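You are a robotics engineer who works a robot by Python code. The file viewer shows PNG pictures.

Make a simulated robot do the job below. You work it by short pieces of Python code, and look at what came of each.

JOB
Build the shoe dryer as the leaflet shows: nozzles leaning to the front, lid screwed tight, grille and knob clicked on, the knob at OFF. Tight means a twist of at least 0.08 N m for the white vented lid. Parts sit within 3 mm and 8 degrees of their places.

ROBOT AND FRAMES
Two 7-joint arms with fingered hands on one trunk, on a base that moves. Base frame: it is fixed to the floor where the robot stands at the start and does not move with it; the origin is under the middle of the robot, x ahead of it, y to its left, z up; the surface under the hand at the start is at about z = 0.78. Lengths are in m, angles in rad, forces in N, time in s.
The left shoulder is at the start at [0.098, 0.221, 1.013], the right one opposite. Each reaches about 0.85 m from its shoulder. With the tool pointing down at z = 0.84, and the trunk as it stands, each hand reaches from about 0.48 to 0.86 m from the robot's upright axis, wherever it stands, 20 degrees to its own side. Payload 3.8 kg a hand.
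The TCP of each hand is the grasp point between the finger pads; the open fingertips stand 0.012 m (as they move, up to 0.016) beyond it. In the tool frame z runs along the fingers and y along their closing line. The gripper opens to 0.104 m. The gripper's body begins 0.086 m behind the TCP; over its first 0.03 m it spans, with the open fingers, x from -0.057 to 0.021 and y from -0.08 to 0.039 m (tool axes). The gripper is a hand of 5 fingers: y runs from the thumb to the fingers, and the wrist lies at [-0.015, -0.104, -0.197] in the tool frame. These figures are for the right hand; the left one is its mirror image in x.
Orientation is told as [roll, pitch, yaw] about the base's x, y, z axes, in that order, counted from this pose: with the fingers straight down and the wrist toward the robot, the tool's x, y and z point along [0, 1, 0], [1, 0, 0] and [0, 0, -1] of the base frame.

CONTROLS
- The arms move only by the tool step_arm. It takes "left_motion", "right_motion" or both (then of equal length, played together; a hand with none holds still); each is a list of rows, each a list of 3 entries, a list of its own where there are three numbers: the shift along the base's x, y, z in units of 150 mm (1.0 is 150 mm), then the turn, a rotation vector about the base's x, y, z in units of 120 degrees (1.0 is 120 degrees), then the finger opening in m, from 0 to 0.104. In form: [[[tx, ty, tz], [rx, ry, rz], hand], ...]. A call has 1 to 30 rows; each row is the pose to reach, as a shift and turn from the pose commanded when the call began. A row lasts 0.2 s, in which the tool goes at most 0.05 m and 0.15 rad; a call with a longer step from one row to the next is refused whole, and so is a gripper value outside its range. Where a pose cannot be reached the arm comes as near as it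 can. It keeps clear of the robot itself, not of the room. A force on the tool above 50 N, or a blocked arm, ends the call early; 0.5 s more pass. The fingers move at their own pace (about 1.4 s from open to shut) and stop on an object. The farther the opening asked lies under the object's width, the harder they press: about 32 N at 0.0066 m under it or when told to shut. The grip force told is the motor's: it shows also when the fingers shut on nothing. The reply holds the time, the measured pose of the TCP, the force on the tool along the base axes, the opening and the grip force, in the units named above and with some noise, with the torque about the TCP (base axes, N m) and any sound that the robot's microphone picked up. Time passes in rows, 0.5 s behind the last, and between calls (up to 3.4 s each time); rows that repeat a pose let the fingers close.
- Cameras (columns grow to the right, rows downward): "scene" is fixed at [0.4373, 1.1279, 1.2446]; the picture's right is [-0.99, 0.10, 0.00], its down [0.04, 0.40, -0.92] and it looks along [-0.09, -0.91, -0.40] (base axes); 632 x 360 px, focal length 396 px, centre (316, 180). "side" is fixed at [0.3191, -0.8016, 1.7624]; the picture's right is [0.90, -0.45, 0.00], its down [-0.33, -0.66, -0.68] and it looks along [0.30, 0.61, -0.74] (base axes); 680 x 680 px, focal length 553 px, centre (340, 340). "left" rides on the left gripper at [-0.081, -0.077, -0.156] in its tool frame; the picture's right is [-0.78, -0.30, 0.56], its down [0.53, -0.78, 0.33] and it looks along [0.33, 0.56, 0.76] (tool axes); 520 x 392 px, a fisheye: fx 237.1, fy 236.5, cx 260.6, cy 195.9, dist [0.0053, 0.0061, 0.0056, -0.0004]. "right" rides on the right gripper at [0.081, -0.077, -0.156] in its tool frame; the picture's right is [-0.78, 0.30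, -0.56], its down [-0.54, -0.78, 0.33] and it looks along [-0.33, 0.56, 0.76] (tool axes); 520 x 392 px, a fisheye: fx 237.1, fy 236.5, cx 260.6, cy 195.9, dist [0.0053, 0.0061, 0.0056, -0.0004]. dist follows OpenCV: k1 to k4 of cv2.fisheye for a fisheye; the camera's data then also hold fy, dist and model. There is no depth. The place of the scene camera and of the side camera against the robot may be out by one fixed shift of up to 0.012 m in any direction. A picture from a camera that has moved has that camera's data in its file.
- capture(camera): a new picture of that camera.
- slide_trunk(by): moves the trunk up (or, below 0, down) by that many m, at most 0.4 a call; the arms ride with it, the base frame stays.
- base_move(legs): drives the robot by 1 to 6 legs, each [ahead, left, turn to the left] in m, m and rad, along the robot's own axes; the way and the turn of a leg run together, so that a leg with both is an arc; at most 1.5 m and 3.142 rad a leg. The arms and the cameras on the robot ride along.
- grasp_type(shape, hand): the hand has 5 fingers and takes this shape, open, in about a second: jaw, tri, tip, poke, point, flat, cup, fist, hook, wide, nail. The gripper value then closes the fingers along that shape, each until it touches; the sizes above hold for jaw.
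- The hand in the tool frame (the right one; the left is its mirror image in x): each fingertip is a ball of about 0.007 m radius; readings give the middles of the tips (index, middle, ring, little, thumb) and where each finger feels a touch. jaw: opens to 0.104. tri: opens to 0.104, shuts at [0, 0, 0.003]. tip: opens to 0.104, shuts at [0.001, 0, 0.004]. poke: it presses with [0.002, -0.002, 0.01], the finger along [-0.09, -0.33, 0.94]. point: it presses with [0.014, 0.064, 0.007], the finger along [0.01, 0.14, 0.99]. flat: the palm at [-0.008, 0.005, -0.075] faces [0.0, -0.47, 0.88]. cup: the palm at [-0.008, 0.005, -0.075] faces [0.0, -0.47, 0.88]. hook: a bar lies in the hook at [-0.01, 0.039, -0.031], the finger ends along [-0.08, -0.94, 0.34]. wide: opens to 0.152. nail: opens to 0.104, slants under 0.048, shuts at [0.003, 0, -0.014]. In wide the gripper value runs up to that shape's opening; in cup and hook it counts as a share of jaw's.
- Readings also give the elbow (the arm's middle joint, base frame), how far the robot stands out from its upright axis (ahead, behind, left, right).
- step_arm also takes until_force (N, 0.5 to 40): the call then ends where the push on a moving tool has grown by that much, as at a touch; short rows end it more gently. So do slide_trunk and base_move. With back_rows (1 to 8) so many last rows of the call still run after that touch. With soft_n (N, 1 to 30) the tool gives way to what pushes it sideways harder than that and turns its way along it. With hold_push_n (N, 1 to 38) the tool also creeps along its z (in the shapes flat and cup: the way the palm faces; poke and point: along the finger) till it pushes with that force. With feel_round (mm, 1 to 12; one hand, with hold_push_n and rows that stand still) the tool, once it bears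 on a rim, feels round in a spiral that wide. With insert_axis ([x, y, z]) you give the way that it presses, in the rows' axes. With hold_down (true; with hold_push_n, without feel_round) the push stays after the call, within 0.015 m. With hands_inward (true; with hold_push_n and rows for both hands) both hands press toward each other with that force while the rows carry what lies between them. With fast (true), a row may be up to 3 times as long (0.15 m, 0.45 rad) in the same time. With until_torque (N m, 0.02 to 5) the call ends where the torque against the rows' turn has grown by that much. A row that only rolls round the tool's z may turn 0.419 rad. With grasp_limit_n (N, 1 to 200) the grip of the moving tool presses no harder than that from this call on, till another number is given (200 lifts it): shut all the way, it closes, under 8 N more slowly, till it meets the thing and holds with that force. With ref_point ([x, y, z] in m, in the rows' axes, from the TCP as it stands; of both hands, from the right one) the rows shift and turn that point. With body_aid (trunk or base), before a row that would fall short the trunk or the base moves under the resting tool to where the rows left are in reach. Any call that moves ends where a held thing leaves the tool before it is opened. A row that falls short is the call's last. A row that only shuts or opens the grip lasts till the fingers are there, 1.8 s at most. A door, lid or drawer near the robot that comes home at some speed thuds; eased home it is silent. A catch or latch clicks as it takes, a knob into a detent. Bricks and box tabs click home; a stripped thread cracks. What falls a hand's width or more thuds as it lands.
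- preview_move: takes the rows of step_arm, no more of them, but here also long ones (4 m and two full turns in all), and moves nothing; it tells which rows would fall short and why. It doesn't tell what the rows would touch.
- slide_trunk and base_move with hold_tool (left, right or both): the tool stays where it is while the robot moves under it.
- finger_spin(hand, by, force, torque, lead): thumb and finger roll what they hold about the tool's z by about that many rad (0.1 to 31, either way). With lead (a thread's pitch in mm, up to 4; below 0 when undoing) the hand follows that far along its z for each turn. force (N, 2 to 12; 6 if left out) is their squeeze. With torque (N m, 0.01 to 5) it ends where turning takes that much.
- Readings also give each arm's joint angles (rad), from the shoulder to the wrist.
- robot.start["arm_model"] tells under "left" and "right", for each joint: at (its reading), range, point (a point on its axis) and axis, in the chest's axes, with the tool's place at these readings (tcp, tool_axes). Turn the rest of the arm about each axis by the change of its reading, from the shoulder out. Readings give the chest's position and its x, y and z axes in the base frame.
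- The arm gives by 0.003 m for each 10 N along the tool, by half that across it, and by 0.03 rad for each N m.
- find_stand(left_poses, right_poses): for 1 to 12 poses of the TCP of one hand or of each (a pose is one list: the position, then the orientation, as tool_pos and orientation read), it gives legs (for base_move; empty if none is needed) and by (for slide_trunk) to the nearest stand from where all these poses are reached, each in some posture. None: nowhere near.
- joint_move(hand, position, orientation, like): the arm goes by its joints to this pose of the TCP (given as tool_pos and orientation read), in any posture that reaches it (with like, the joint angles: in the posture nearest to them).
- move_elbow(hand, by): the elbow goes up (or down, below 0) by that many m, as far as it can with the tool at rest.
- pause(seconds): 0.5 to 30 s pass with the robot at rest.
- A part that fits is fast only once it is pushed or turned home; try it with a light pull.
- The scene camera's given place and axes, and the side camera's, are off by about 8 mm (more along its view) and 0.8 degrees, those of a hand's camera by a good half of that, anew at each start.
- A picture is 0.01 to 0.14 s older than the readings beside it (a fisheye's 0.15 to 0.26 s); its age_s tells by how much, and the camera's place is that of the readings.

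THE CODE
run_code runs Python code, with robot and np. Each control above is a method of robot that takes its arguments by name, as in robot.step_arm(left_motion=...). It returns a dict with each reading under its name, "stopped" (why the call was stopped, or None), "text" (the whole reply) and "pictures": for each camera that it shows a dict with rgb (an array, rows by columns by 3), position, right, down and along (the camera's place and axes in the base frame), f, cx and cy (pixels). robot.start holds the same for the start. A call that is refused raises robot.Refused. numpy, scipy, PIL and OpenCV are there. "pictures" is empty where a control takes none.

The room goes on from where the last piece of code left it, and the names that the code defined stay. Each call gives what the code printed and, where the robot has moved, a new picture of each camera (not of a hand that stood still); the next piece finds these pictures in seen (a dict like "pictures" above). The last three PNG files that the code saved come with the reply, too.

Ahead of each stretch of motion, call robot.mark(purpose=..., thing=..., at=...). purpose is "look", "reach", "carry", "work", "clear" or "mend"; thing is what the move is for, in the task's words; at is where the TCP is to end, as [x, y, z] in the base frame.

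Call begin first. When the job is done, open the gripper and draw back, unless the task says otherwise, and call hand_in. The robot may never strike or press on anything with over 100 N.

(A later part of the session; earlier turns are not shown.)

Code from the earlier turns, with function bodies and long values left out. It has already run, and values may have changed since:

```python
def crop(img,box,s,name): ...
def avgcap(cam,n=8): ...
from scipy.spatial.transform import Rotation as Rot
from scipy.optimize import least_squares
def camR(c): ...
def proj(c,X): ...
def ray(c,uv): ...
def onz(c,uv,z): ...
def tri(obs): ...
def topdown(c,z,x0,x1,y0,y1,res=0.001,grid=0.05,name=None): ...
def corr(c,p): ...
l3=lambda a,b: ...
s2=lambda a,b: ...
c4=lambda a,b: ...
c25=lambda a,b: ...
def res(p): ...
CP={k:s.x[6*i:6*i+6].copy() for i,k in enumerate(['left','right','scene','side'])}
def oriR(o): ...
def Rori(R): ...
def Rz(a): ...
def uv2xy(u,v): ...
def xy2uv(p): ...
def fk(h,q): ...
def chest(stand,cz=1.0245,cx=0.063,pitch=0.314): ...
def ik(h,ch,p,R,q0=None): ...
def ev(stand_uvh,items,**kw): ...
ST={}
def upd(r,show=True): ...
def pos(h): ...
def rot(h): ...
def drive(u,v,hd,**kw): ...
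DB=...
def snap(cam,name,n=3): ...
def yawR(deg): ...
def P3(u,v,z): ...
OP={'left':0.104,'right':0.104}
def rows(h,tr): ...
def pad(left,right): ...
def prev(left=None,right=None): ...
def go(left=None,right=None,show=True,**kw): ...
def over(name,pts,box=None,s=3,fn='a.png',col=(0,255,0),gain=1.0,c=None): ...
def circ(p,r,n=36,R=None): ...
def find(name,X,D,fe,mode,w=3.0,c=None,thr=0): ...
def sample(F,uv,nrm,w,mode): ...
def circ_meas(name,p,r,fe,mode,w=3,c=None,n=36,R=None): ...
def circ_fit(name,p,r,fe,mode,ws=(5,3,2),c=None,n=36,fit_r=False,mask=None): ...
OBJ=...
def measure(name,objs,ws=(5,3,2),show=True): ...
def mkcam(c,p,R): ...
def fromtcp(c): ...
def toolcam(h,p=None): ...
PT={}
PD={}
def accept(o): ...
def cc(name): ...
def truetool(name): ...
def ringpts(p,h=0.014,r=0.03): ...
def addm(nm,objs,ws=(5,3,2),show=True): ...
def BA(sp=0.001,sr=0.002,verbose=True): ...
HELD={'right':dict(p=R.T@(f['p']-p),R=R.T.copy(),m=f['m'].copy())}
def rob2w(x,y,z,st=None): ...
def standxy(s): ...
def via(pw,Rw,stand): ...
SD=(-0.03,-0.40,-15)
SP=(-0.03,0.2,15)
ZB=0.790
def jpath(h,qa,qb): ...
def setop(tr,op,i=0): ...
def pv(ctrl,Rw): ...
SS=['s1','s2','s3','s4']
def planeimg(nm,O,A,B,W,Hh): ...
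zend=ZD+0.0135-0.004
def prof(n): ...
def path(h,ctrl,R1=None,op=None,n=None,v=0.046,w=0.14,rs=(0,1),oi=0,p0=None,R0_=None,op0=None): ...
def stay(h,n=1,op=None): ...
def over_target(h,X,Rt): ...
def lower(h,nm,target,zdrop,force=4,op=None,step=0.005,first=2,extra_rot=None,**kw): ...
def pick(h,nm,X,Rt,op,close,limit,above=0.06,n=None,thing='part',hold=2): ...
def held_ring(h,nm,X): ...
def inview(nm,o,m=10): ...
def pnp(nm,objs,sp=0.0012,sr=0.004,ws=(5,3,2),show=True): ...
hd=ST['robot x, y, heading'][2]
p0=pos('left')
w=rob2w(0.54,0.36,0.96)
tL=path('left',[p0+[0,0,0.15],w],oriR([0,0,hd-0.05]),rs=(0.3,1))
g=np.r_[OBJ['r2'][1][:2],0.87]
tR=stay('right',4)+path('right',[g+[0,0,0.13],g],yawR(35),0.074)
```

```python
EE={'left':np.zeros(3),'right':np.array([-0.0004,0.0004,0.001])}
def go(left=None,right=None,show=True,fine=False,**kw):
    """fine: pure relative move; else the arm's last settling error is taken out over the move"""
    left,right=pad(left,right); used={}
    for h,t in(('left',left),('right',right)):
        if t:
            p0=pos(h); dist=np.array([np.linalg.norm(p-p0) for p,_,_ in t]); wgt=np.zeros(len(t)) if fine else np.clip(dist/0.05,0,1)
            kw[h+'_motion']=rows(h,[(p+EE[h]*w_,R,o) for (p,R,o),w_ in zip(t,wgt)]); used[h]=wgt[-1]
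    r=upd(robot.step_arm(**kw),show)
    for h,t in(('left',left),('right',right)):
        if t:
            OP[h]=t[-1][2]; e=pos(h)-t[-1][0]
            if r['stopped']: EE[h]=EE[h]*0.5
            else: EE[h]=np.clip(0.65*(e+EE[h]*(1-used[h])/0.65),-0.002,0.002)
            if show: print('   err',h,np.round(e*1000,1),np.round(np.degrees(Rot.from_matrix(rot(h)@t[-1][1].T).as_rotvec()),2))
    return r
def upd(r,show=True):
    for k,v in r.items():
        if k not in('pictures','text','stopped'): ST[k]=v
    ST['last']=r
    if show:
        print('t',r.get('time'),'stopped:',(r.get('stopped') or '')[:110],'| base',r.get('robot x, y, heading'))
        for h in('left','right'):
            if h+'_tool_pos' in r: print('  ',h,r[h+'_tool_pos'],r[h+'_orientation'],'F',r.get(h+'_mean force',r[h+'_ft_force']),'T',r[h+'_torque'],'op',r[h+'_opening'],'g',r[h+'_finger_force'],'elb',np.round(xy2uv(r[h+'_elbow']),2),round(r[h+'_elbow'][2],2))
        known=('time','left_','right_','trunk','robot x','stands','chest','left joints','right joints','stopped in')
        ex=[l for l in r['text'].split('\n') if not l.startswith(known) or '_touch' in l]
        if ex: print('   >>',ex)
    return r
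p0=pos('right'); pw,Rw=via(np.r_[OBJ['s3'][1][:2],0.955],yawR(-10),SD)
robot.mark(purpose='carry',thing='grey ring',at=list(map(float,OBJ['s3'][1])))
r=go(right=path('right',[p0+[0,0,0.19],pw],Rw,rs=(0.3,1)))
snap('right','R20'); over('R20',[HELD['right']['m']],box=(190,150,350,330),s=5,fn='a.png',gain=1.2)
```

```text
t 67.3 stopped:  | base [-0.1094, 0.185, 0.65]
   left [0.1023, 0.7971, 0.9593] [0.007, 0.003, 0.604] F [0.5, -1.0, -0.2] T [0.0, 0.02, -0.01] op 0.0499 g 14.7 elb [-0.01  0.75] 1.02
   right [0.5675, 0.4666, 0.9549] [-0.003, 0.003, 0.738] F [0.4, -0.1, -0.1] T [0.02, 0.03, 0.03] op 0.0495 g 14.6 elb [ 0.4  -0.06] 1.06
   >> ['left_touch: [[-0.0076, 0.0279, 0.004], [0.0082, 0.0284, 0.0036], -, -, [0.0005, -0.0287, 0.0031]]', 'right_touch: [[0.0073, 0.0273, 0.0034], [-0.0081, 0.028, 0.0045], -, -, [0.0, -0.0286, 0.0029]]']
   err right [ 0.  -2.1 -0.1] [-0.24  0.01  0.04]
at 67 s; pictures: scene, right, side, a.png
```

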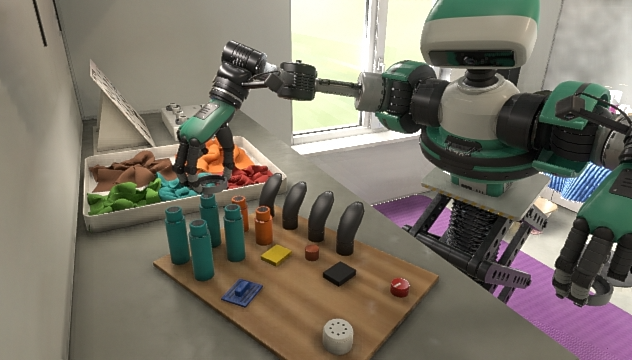

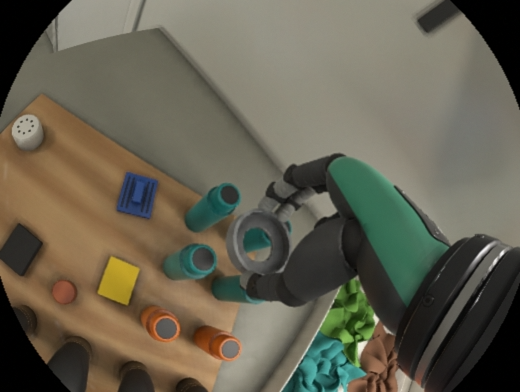

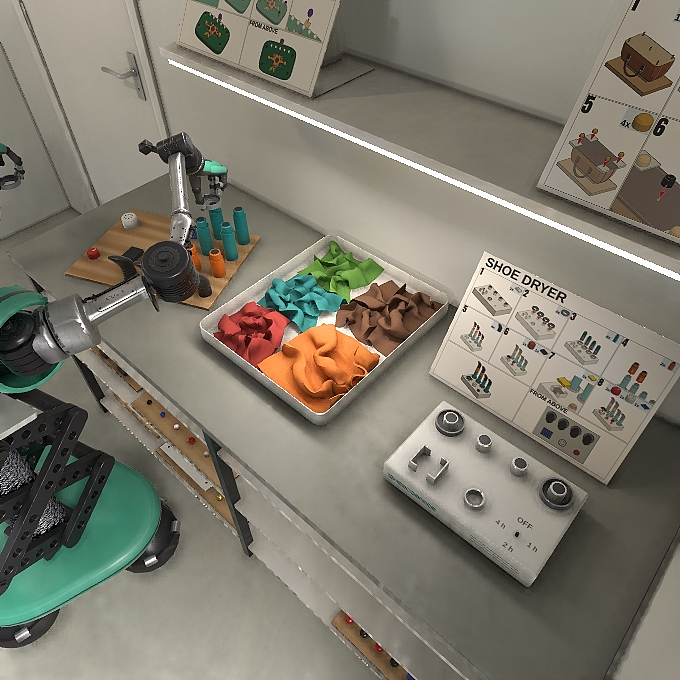

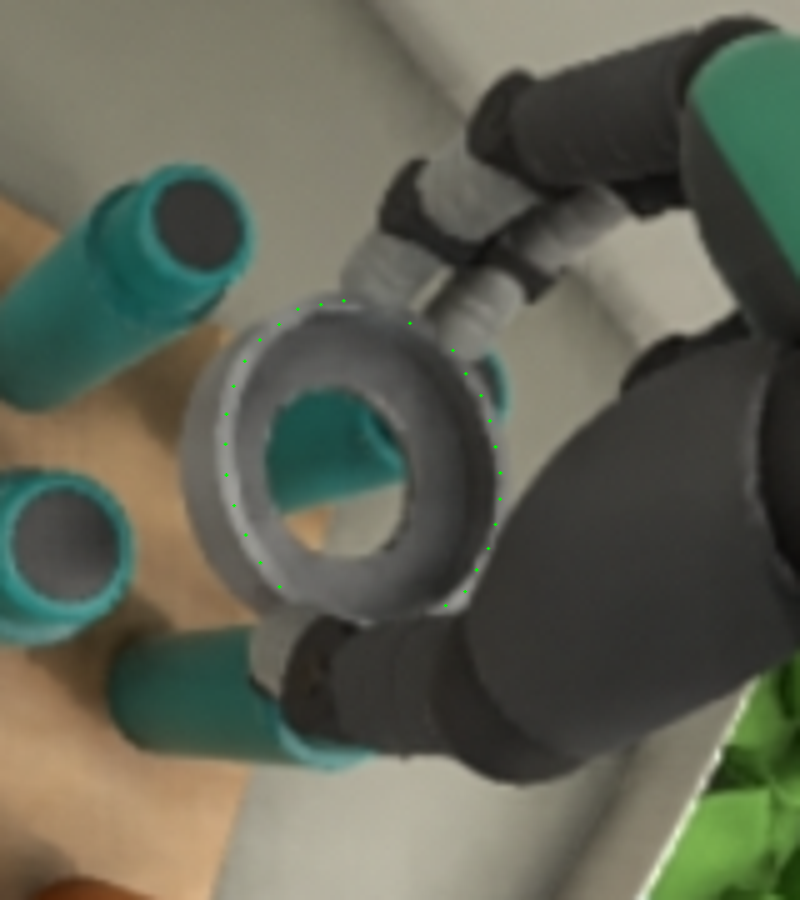

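```python
r=drive(*SD)
Rt=yawR(-10); g=over_target('right',OBJ['s3'][1]+[0,0,0.023],Rt)
robot.mark(purpose='carry',thing='grey ring',at=list(map(float,g)))
r=go(right=path('right',[g+[0,0,0.035],g],Rt,n=7))
snap('right','R21'); p,R=pnp('R21',['s1','s2','cup']); cur=p+R@HELD['right']['p']; print('ring top',cur,OBJ['s3'][1]-cur)
over('R21',[HELD['right']['m']]+[circ(OBJ[k][1],0.0105)[0] for k in SS],box=(60,130,350,330),s=4,fn='a.png',gain=1.3)
```

```text
leg [ 0.0005 -0.6197] -0.5317993877991494 goal [ 0.1205 -0.3826] 0.1182006122008506
t 71.4 stopped:  | base [0.1204, -0.3791, 0.112]
   left [0.6115, 0.0387, 0.9596] [0.005, 0.003, 0.067] F [-0.5, 0.5, -0.1] T [0.03, -0.01, 0.0] op 0.0494 g 14.1 elb [0.26 0.05] 1.02
   right [0.8423, -0.4852, 0.9546] [-0.001, 0.002, 0.204] F [0.0, 1.0, 0.9] T [-0.01, 0.03, -0.03] op 0.0494 g 13.2 elb [ 0.2  -0.85] 1.06
   >> ['left_touch: [[-0.0076, 0.0283, 0.0032], [0.0082, 0.0281, 0.0041], -, -, [0.0001, -0.0294, 0.003]]', 'right_touch: [[0.0075, 0.0277, 0.0035], [-0.0087, 0.0283, 0.0038], -, -, [0.0013, -0.0285, 0.0029]]']
t 73.1 stopped:  | base [0.1204, -0.379, 0.112]
   left [0.6115, 0.0386, 0.9598] [0.005, 0.003, 0.067] F [-0.3, -0.4, 0.3] T [0.04, 0.01, 0.01] op 0.0494 g 13.5 elb [0.26 0.05] 1.02
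   right [0.8481, -0.4813, 0.8827] [-0.001, 0.002, 0.204] F [-0.6, -0.4, 0.3] T [0.0, -0.01, -0.02] op 0.0492 g 13.9 elb [ 0.2  -0.85] 1.03
   >> ['left_touch: [[-0.0081, 0.0275, 0.0035], [0.0085, 0.0278, 0.0047], -, -, [0.0002, -0.0288, 0.0024]]', 'right_touch: [[0.007, 0.0275, 0.004], [-0.008, 0.0277, 0.0043], -, -, [0.0003, -0.0288, 0.0027]]']
   err right [-0.  -0.5 -0.9] [-0.08  0.1  -0.08]
R21 pd [ 0.4 -1.  -1.9  0.7 -1.5  0.3] res {'s1': 0.07, 's2': 0.06, 'cup': 0.11} off [-0.4  1.1  1.8]
ring top [ 0.8474 -0.4807  0.883 ] [ 0.0004 -0.0006 -0.0239]
at 73 s; pictures: scene, right, left, side, a.png
```

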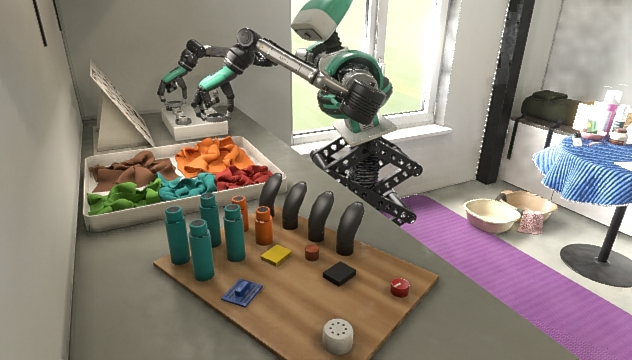

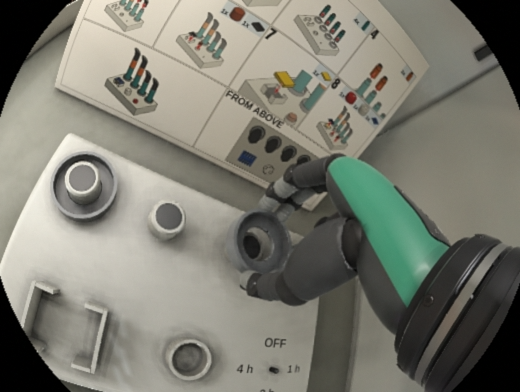

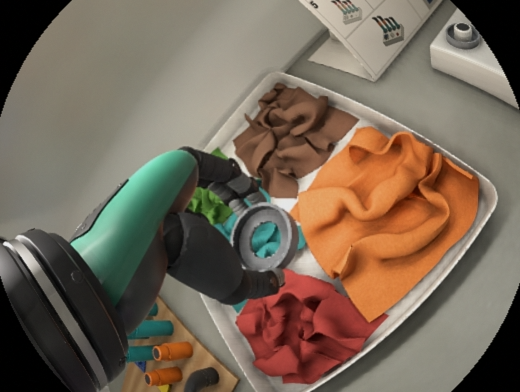

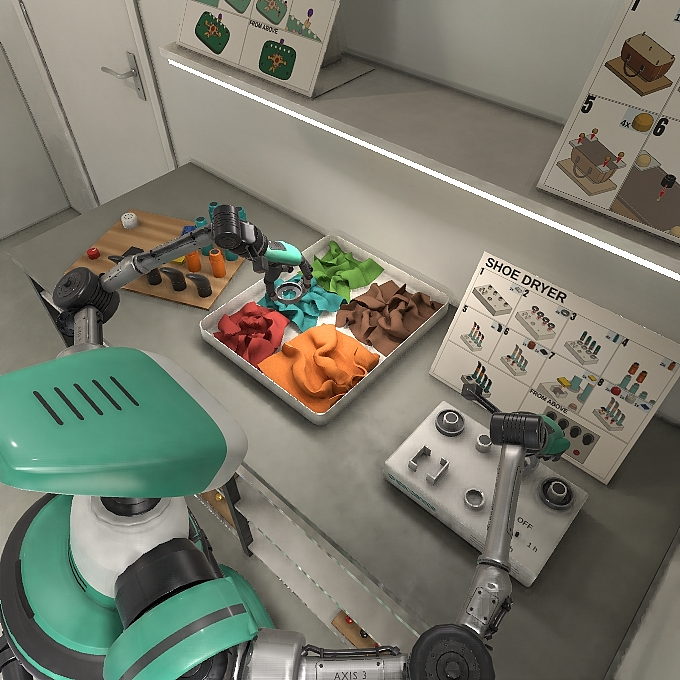

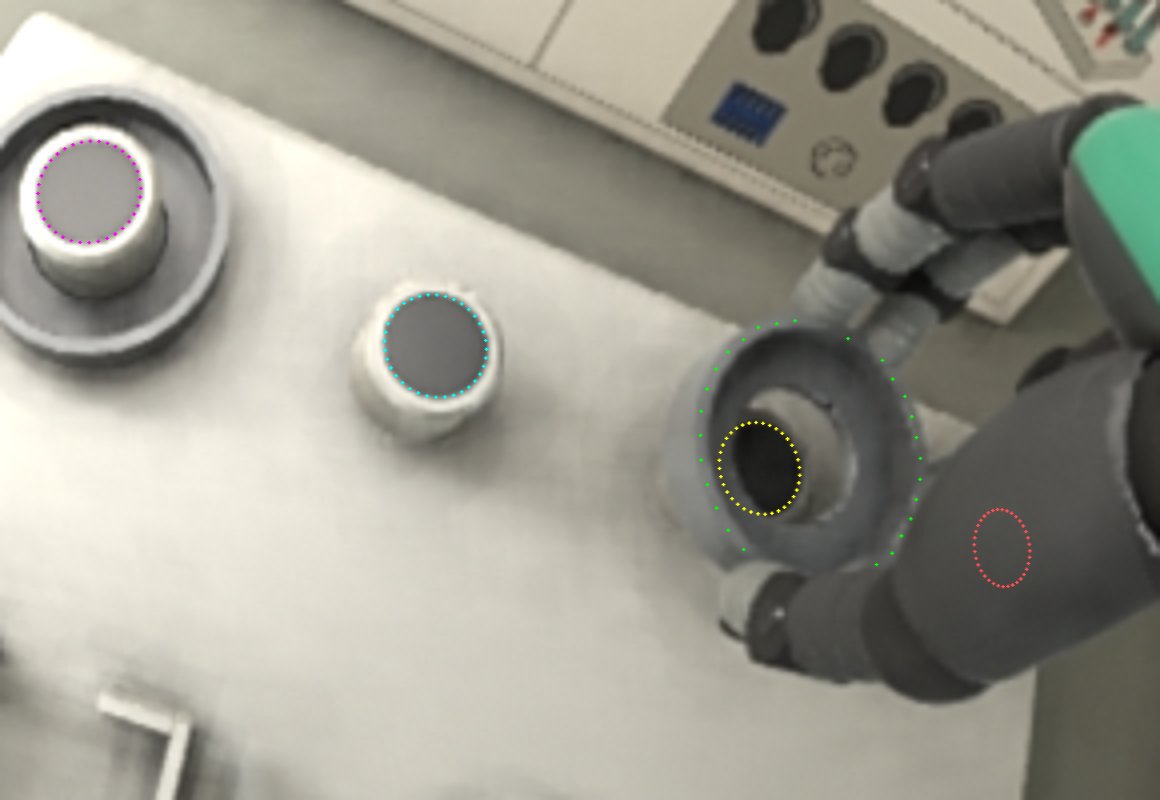

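```python
tr=lower('right','R21',OBJ['s3'][1],cur[2]-zend,first=1)
robot.mark(purpose='carry',thing='grey ring',at=list(map(float,tr[-1][0])))
r=go(right=tr,until_force=4,fine=True)
snap('right','R22'); p,R=pnp('R22',['s1','s2','s3','cup']); top=p+R@HELD['right']['p']; print('ring top',top,OBJ['s3'][1])
if top[2]<0.8495:
    hd=ST['robot x, y, heading'][2]; p0=pos('right'); w=rob2w(0.57,-0.33,0.97)
    tR=stay('right',1,0.074)+path('right',[p0+[0,0,0.10],w],oriR([0,0,hd-0.1]),0.05,rs=(0.3,1),op0=0.074,oi=0.5)
    Rt=yawR(-15); g=over_target('left',OBJ['s2'][1]+[0,0,0.023],Rt)
    tL=stay('left',2)+path('left',[g+[-0.02,0.02,0.09],g],Rt)
    r=prev(tL,tR)
    robot.mark(purpose='carry',thing='grey ring',at=list(map(float,g)))
    r=go(tL,tR)
    snap('left','L23'); p,R=pnp('L23',['s3','s4','cup']); cur=p+R@HELD['left']['p']; print('ring top',cur,OBJ['s2'][1]-cur)
    over('L23',[HELD['left']['m']]+[circ(OBJ[k][1],0.0105)[0] for k in SS],box=(180,80,470,330),s=4,fn='a.png',gain=1.3)
```

```text
offset [  0.4  -0.6 -23.9]
t 74.6 stopped: stopped in row 5 (right hand): the force on the tool changed by as much as was asked; the commanded pose now l | base [0.1204, -0.379, 0.112]
   left [0.6112, 0.0386, 0.96] [0.005, 0.003, 0.067] F [1.0, 0.1, -0.4] T [-0.02, 0.01, -0.03] op 0.0494 g 13.6 elb [0.26 0.05] 1.02
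   right [0.8478, -0.481, 0.8711] [-0.001, 0.002, 0.204] F [-0.2, -0.2, 0.3] T [-0.01, 0.0, -0.01] op 0.0491 g 13.9 elb [ 0.2  -0.86] 1.03
   >> ['left_touch: [[-0.0081, 0.0276, 0.0045], [0.0083, 0.0284, 0.0039], -, -, [0.0004, -0.0292, 0.0028]]', 'right_touch: [[0.0071, 0.0272, 0.0041], [-0.008, 0.0278, 0.0039], -, -, [-0.0001, -0.0289, 0.0032]]']
   err right [-0.7  0.9 27.6] [0. 0. 0.]
R22 pd [ 0.4 -0.7 -0.1  0.2 -1.8 -1. ] res {'s1': 0.06, 's2': 0.06, 's3': 0.09, 'cup': 0.15} off [0.5 0.4 0.3]
ring top [ 0.8479 -0.481   0.8698] [ 0.8478 -0.4813  0.8591]
at 75 s; pictures: scene, right, side
```

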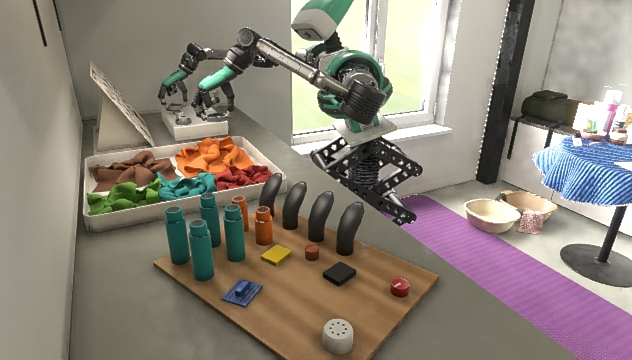

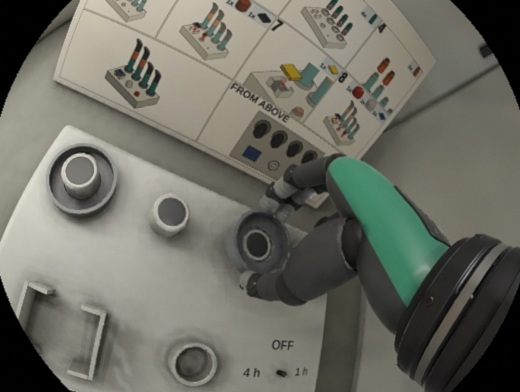

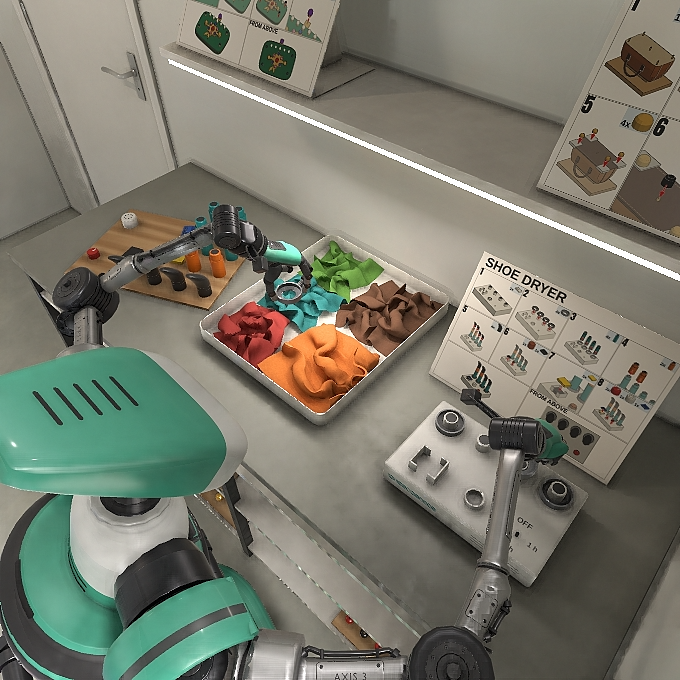

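```python
top=p+R@HELD['right']['p']
over('R22',[HELD['right']['m'],circ(top-[0,0,0.010],0.0145)[0],circ(OBJ['s3'][1],0.0105)[0]],box=(220,200,300,285),s=12,fn='a.png',gain=1.6)
over('R19',[HELD['right']['m'],circ(truetool('R19')[0]+truetool('R19')[1]@HELD['right']['p']-[0,0,0.010],0.0145)[0]],box=(220,200,300,285),s=12,fn='b.png',gain=1.3)
over('R22',[circ(OBJ['s2'][1]-[0,0,0.002],0.014)[0],circ(OBJ['s2'][1]-[0,0,0.025],0.014)[0],circ(OBJ['s1'][1]-[0,0,0.002],0.014)[0]],box=(40,135,200,245),s=9,fn='c.png',gain=1.2)
```

```text
at 75 s; pictures: a.png, b.png, c.png
```

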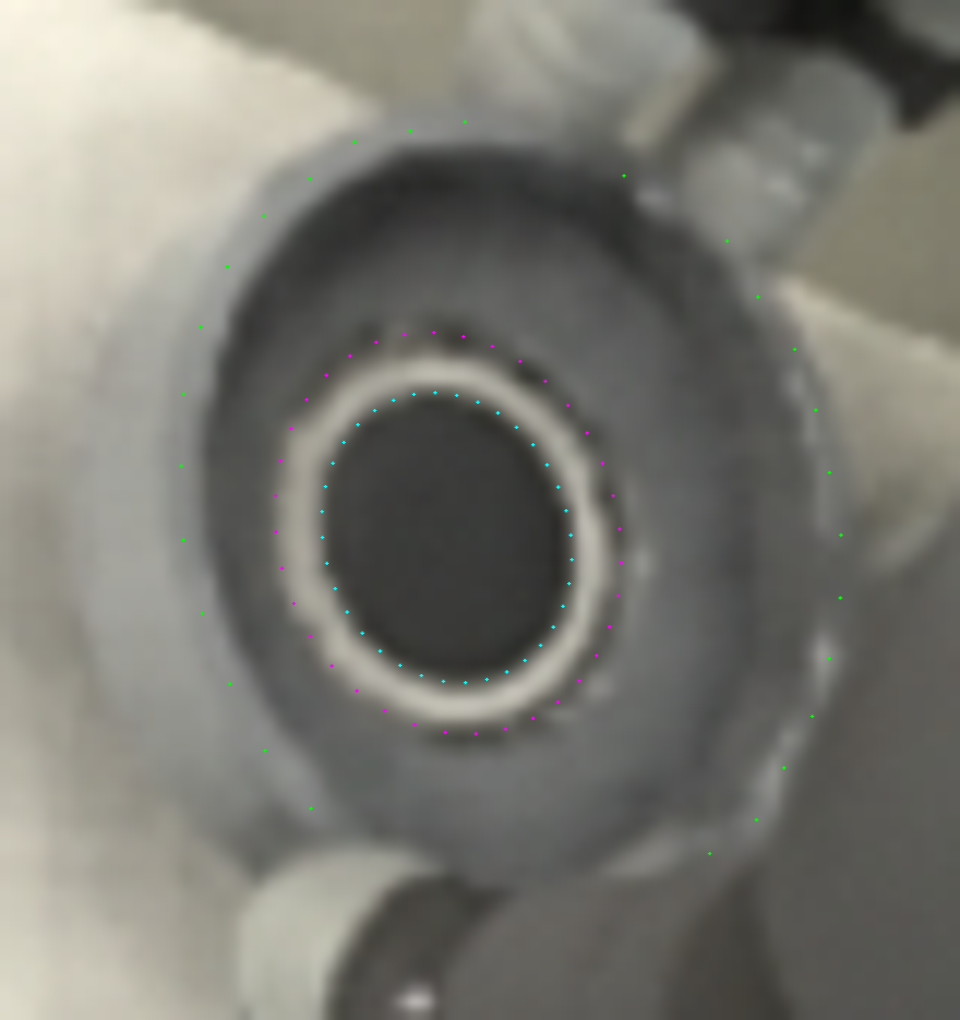

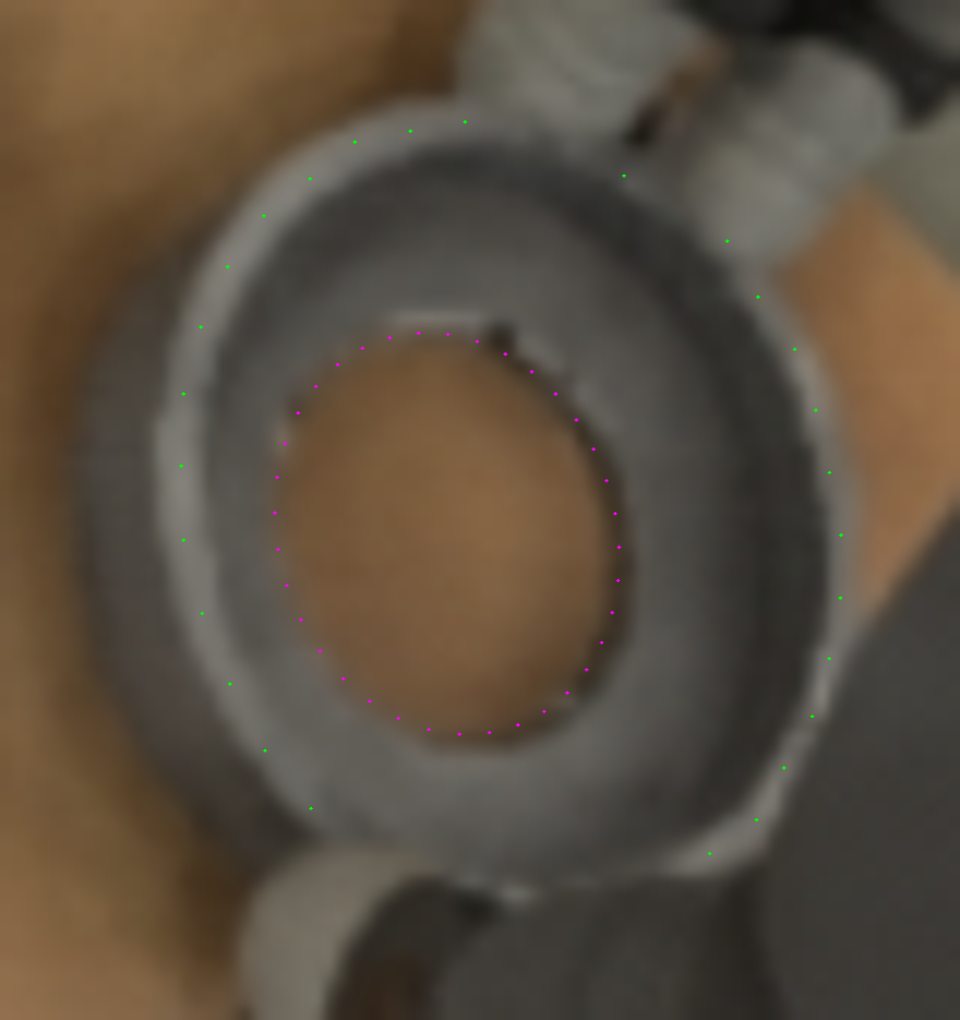

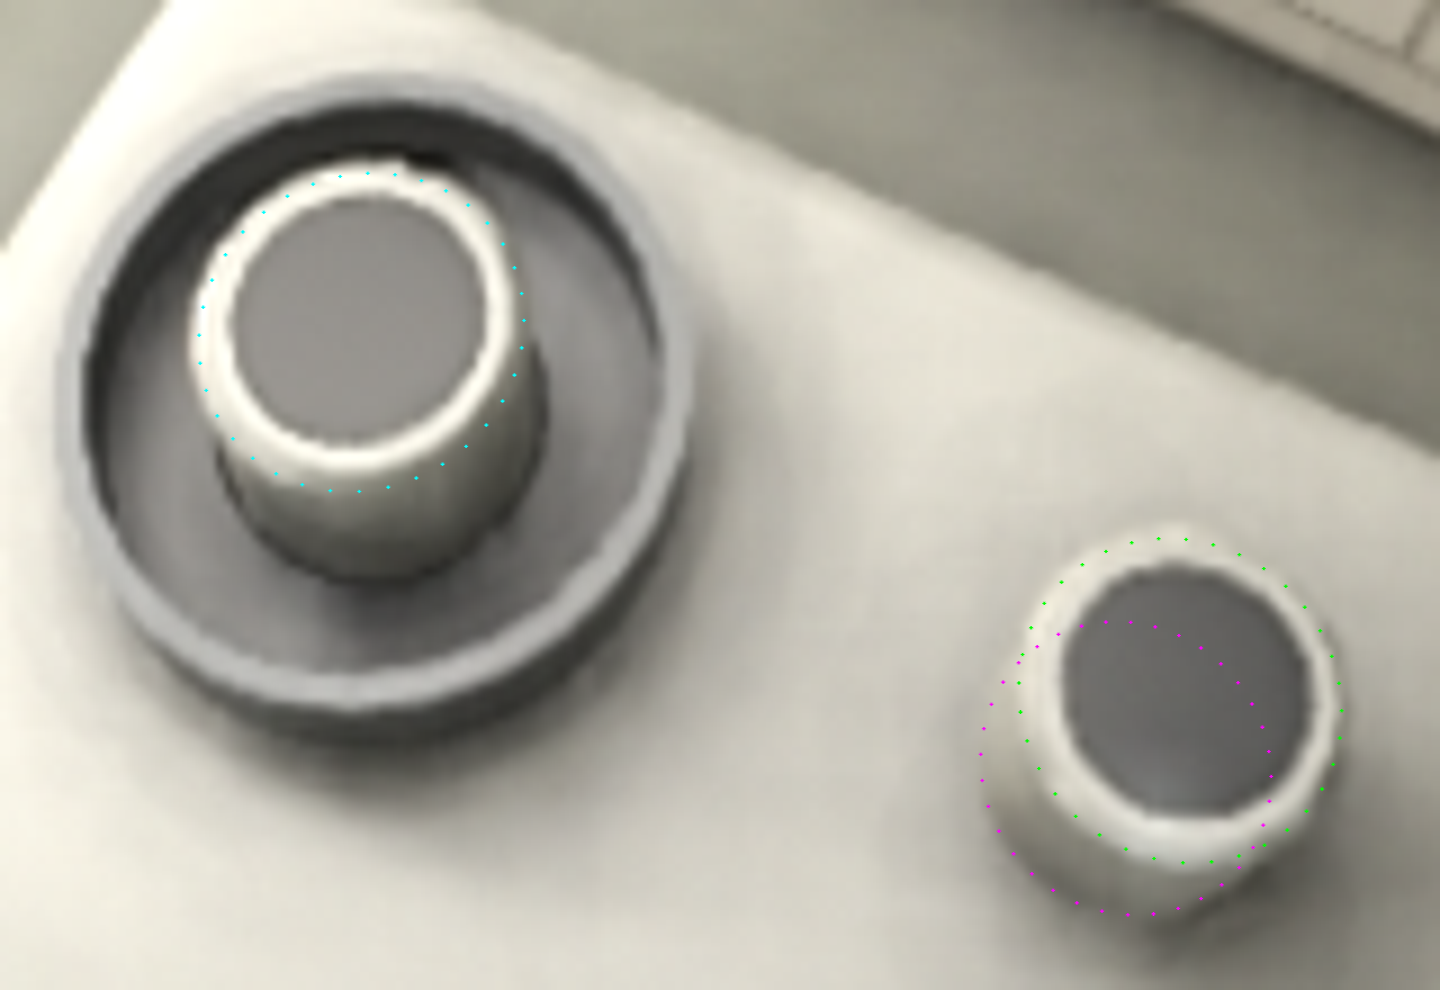

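```python
tr=lower('right','R22',OBJ['s3'][1],top[2]-zend,first=1)
robot.mark(purpose='carry',thing='grey ring',at=list(map(float,tr[-1][0])))
r=go(right=tr,until_force=7,soft_n=2,fine=True); print(r['text'][-400:])
snap('right','R23'); p,R=pnp('R23',['s1','s2','s3','cup']); top=p+R@HELD['right']['p']; print('ring top',top,OBJ['s3'][1])
over('R23',[HELD['right']['m']],box=(200,180,320,300),s=7,fn='a.png',gain=1.5)
```

```text
offset [ -0.1  -0.2 -10.8]
t 76.2 stopped:  | base [0.1204, -0.379, 0.112]
   left [0.611, 0.0368, 0.9606] [0.005, 0.001, 0.067] F [-0.5, 0.4, 0.0] T [0.0, -0.01, -0.05] op 0.0494 g 14.0 elb [0.26 0.05] 1.02
   right [0.8477, -0.4814, 0.8485] [0.003, 0.0, 0.205] F [-1.5, 0.1, 6.3] T [0.0, -0.02, 0.01] op 0.0493 g 14.0 elb [ 0.19 -0.86] 1.02
   >> ['left_touch: [[-0.0078, 0.0283, 0.0032], [0.0076, 0.0281, 0.0048], -, -, [-0.0003, -0.0288, 0.0025]]', 'right_touch: [[0.0074, 0.0275, 0.0039], [-0.0078, 0.0267, 0.0041], -, -, [0.0007, -0.0279, 0.0032]]']
   err right [ 0.  -0.2  3.5] [ 0.25 -0.07  0.06]
.382, -1.969, 1.126, -2.489]
right_elbow: [0.4979, -0.7292, 1.0159]
right joints allow a turn about the tool's z of: [1.571, -0.349]
trunk travel left (down, up): [-0.111, 0.345]
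robot x, y, heading: [0.1204, -0.379, 0.112]
stands out: [0.781, 0.361, 0.575, 0.457]
chest position: [0.1758, -0.3733, 1.0263]
chest axes: [[0.9466, 0.1058, -0.3046], [-0.1112, 0.9938, -0.0003], [0.3027, 0.0341, 0.9525]]
R23 pd [-0.1 -1.4 -0.3  1.  -0.6 -1. ] res {'s1': 0.07, 's2': 0.11, 's3': 0.03, 'cup': 0.1} off [0.8 1.2 0.6]
ring top [ 0.8481 -0.4806  0.8475] [ 0.8478 -0.4813  0.8591]
at 76 s; pictures: scene, right, side, a.png
```

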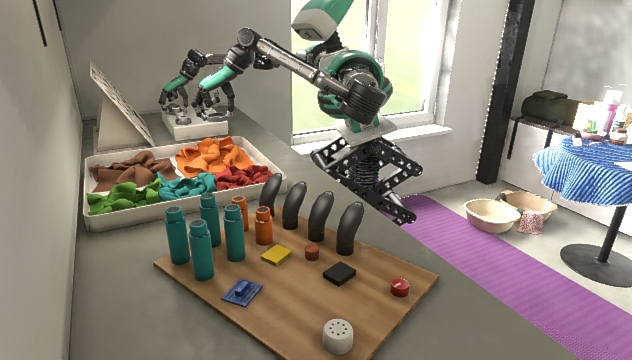

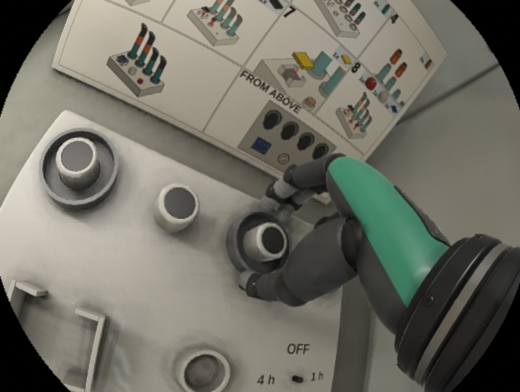

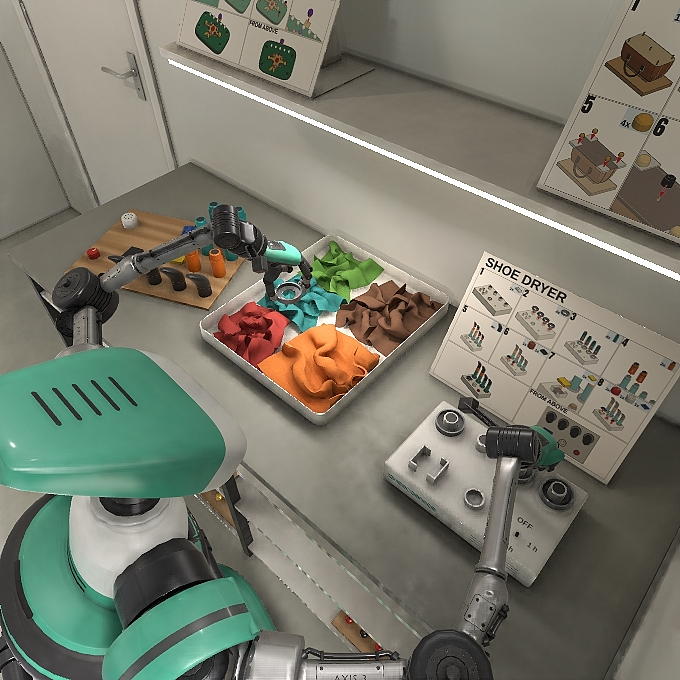

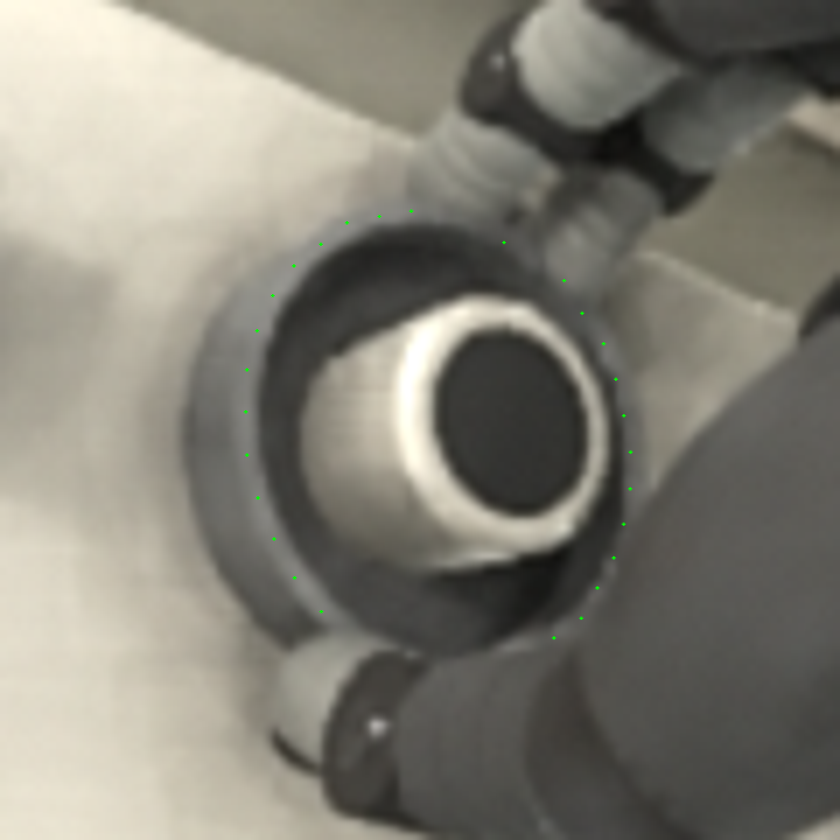

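```python
hd=ST['robot x, y, heading'][2]; p0=pos('right'); w=rob2w(0.56,-0.32,0.97)
tR=stay('right',1,0.074)+path('right',[p0+[0,0,0.10],w],oriR([0,0,hd-0.1]),0.05,rs=(0.3,1),op0=0.074,oi=0.5)
Rt=yawR(-15); g=over_target('left',OBJ['s2'][1]+[0,0,0.023],Rt)
tL=stay('left',2)+path('left',[g+[-0.01,0.01,0.10],g],Rt)
r=prev(tL,tR)
if r['text'].startswith('every'):
    robot.mark(purpose='carry',thing='grey ring',at=list(map(float,g)))
    r=go(tL,tR)
    snap('left','L24'); p,R=pnp('L24',['s3','s4','cup']); cur=p+R@HELD['left']['p']; print('ring top',cur,OBJ['s2'][1]-cur)
    over('L24',[HELD['left']['m']]+[circ(OBJ[k][1],0.0105)[0] for k in SS],box=(180,80,470,330),s=4,fn='a.png',gain=1.3)
```

```text
preview 20 every row is in reach
left fingertips at the last pose, as now bent (base frame): [[0.853, -0.415, 0.877], [0.851, -0.397, 0.877], [0.812, -0.386, 0.946], [0.81, -0.374, 0.951], [0.786, -0.414, 0.878]]
right fingertips at the last pose, as now bent (base frame): [[0.744, -0.625, 0.962], [0.745, -0.643, 0.962], [0.708, -0.66, 1.032], [0.707, -0.672, 1.037], [0.679, -0.634, 0.963]]
t 82.9 stopped:  | base [0.1204, -0.379, 0.112]
   left [0.8196, -0.4107, 0.8787] [0.004, 0.002, 0.114] F [0.3, 0.3, -0.1] T [-0.01, -0.03, -0.02] op 0.0494 g 14.1 elb [ 0.38 -0.34] 1.04
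   right [0.714, -0.6346, 0.9674] [0.0, 0.005, 0.01] F [0.9, 0.0, 0.1] T [0.0, -0.01, -0.01] op 0.0502 g 0.1 elb [ 0.03 -0.93] 1.04
   >> ['left_touch: [[-0.0076, 0.0284, 0.0046], [0.0077, 0.0279, 0.0039], -, -, [-0.0001, -0.0292, 0.0021]]']
   err left [ 0.4  0.1 -2.1] [ 0.21  0.14 -0.24]
   err right [ 1.3 -0.2 -2.6] [-0.    0.29 -0.11]
L24 pd [-1.1 -0.3 -0.7  2.8  0.7 -0.1] res {'s3': 0.23, 's4': 0.17, 'cup': 0.26} off [0.6 0.2 1.2]
ring top [ 0.8203 -0.4103  0.8813] [-0.0011 -0.0002 -0.0221]
at 83 s; pictures: scene, right, left, side, a.png
```

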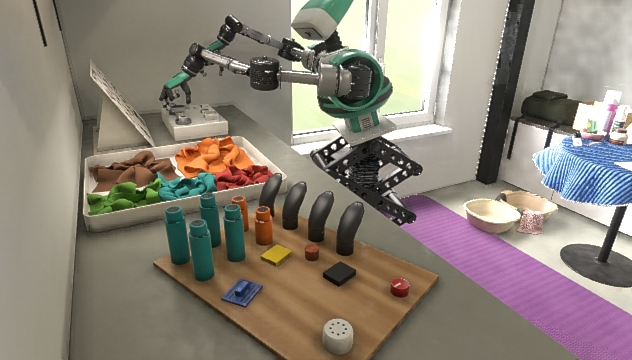

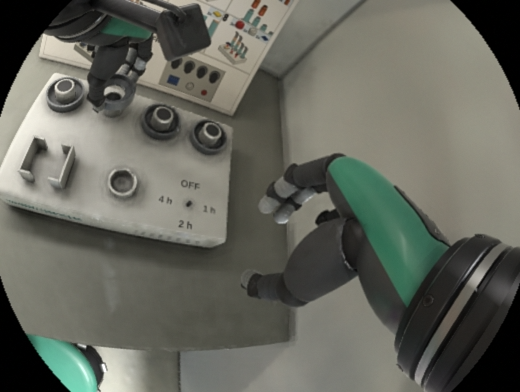

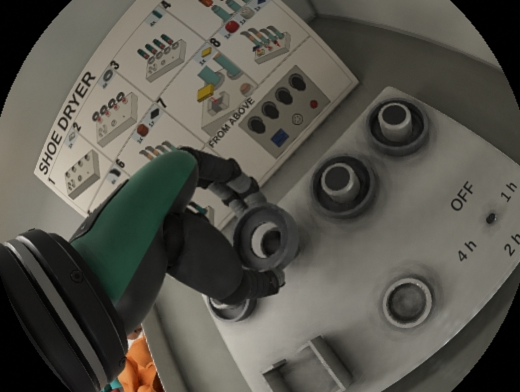

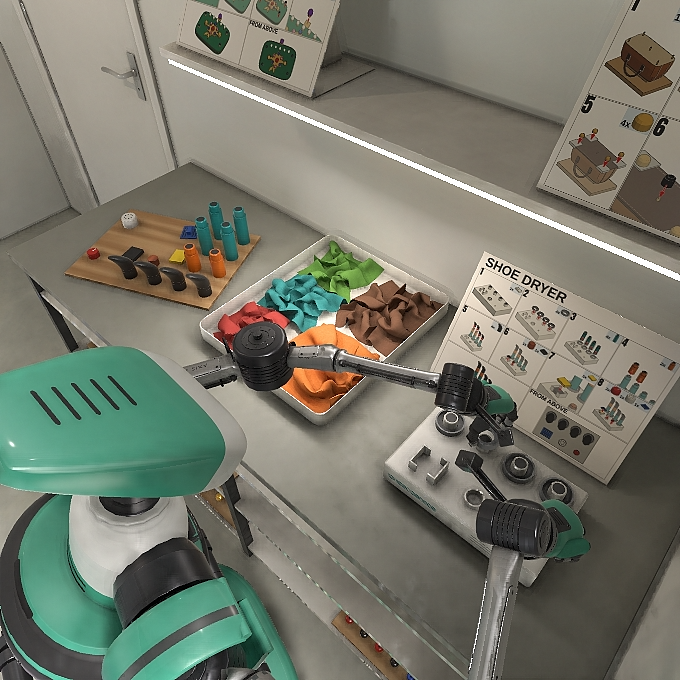

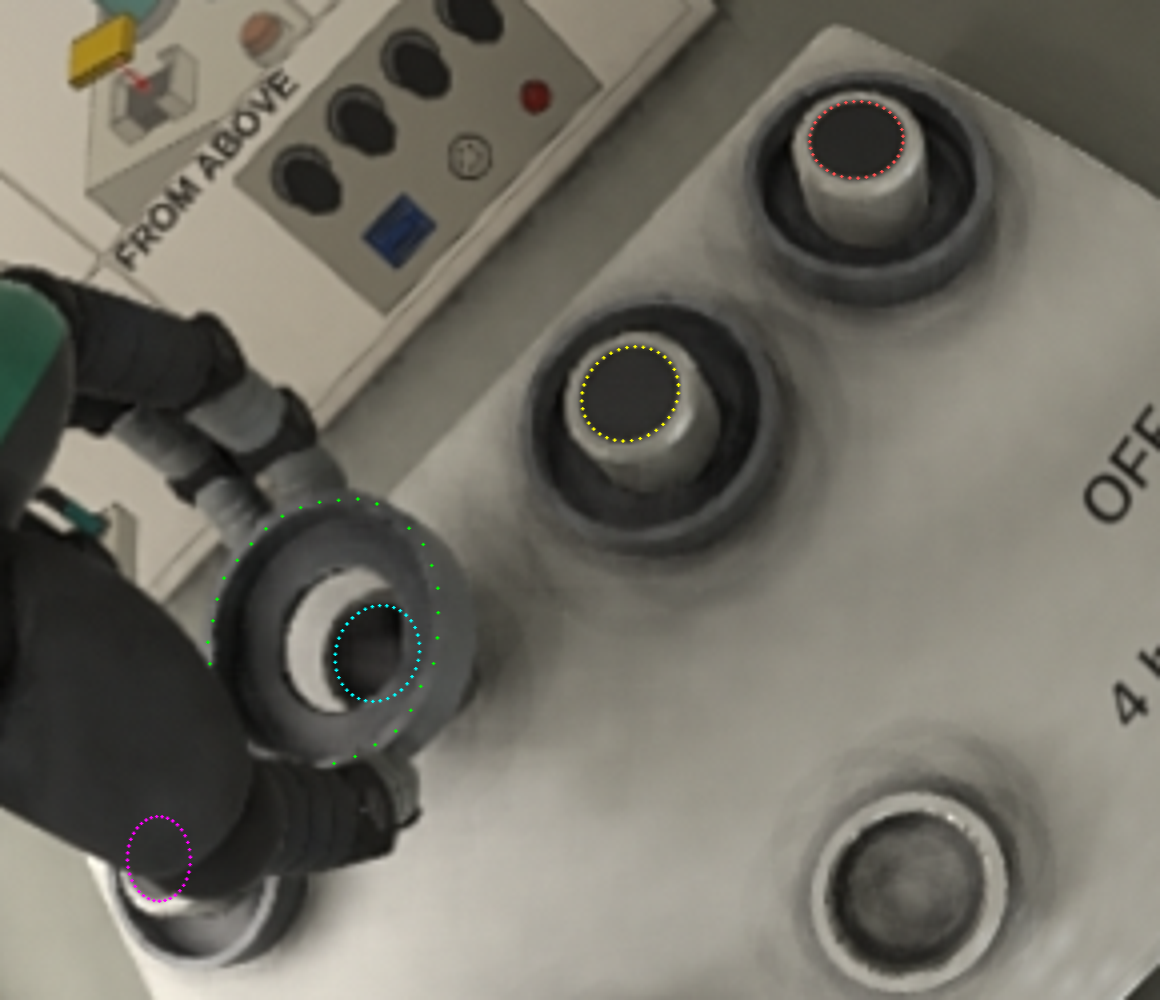

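```python
tr=lower('left','L24',OBJ['s2'][1],cur[2]-zend-0.001,first=1,step=0.004)
robot.mark(purpose='carry',thing='grey ring',at=list(map(float,tr[-1][0])))
r=go(left=tr,until_force=8,soft_n=2,fine=True)
snap('left','L25'); p,R=pnp('L25',['s2','s3','s4','cup']); top=p+R@HELD['left']['p']; print('ring top',top,OBJ['s2'][1])
over('L25',[HELD['left']['m']],box=(200,180,320,300),s=6,fn='a.png',gain=1.5)
```

```text
offset [ -1.1  -0.2 -22.1]
t 85.2 stopped:  | base [0.1204, -0.379, 0.112]
   left [0.819, -0.4102, 0.8462] [0.003, 0.0, 0.115] F [0.0, 1.0, 7.0] T [0.0, 0.12, 0.01] op 0.0492 g 14.2 elb [ 0.38 -0.34] 1.03
   right [0.7138, -0.6361, 0.9688] [0.0, 0.004, 0.01] F [0.4, -0.6, -0.2] T [0.0, 0.0, -0.02] op 0.0502 g 0.1 elb [ 0.03 -0.93] 1.04
   >> ['left_touch: [[-0.009, 0.0287, 0.0049], [0.0086, 0.028, 0.0039], -, -, [-0.0006, -0.0307, 0.0051]]']
   err left [0.5 0.7 4. ] [-0.04 -0.12  0.06]
L25 pd [ 0.3 -0.5 -0.9 -0.9 -0.5 -3.2] res {'s2': 0.04, 's3': 0.06, 's4': 0.03, 'cup': 0.14} off [-0.3 -0.8  0.7]
ring top [ 0.8188 -0.4108  0.8482] [ 0.8193 -0.4105  0.8591]
at 85 s; pictures: scene, left, side, a.png
```

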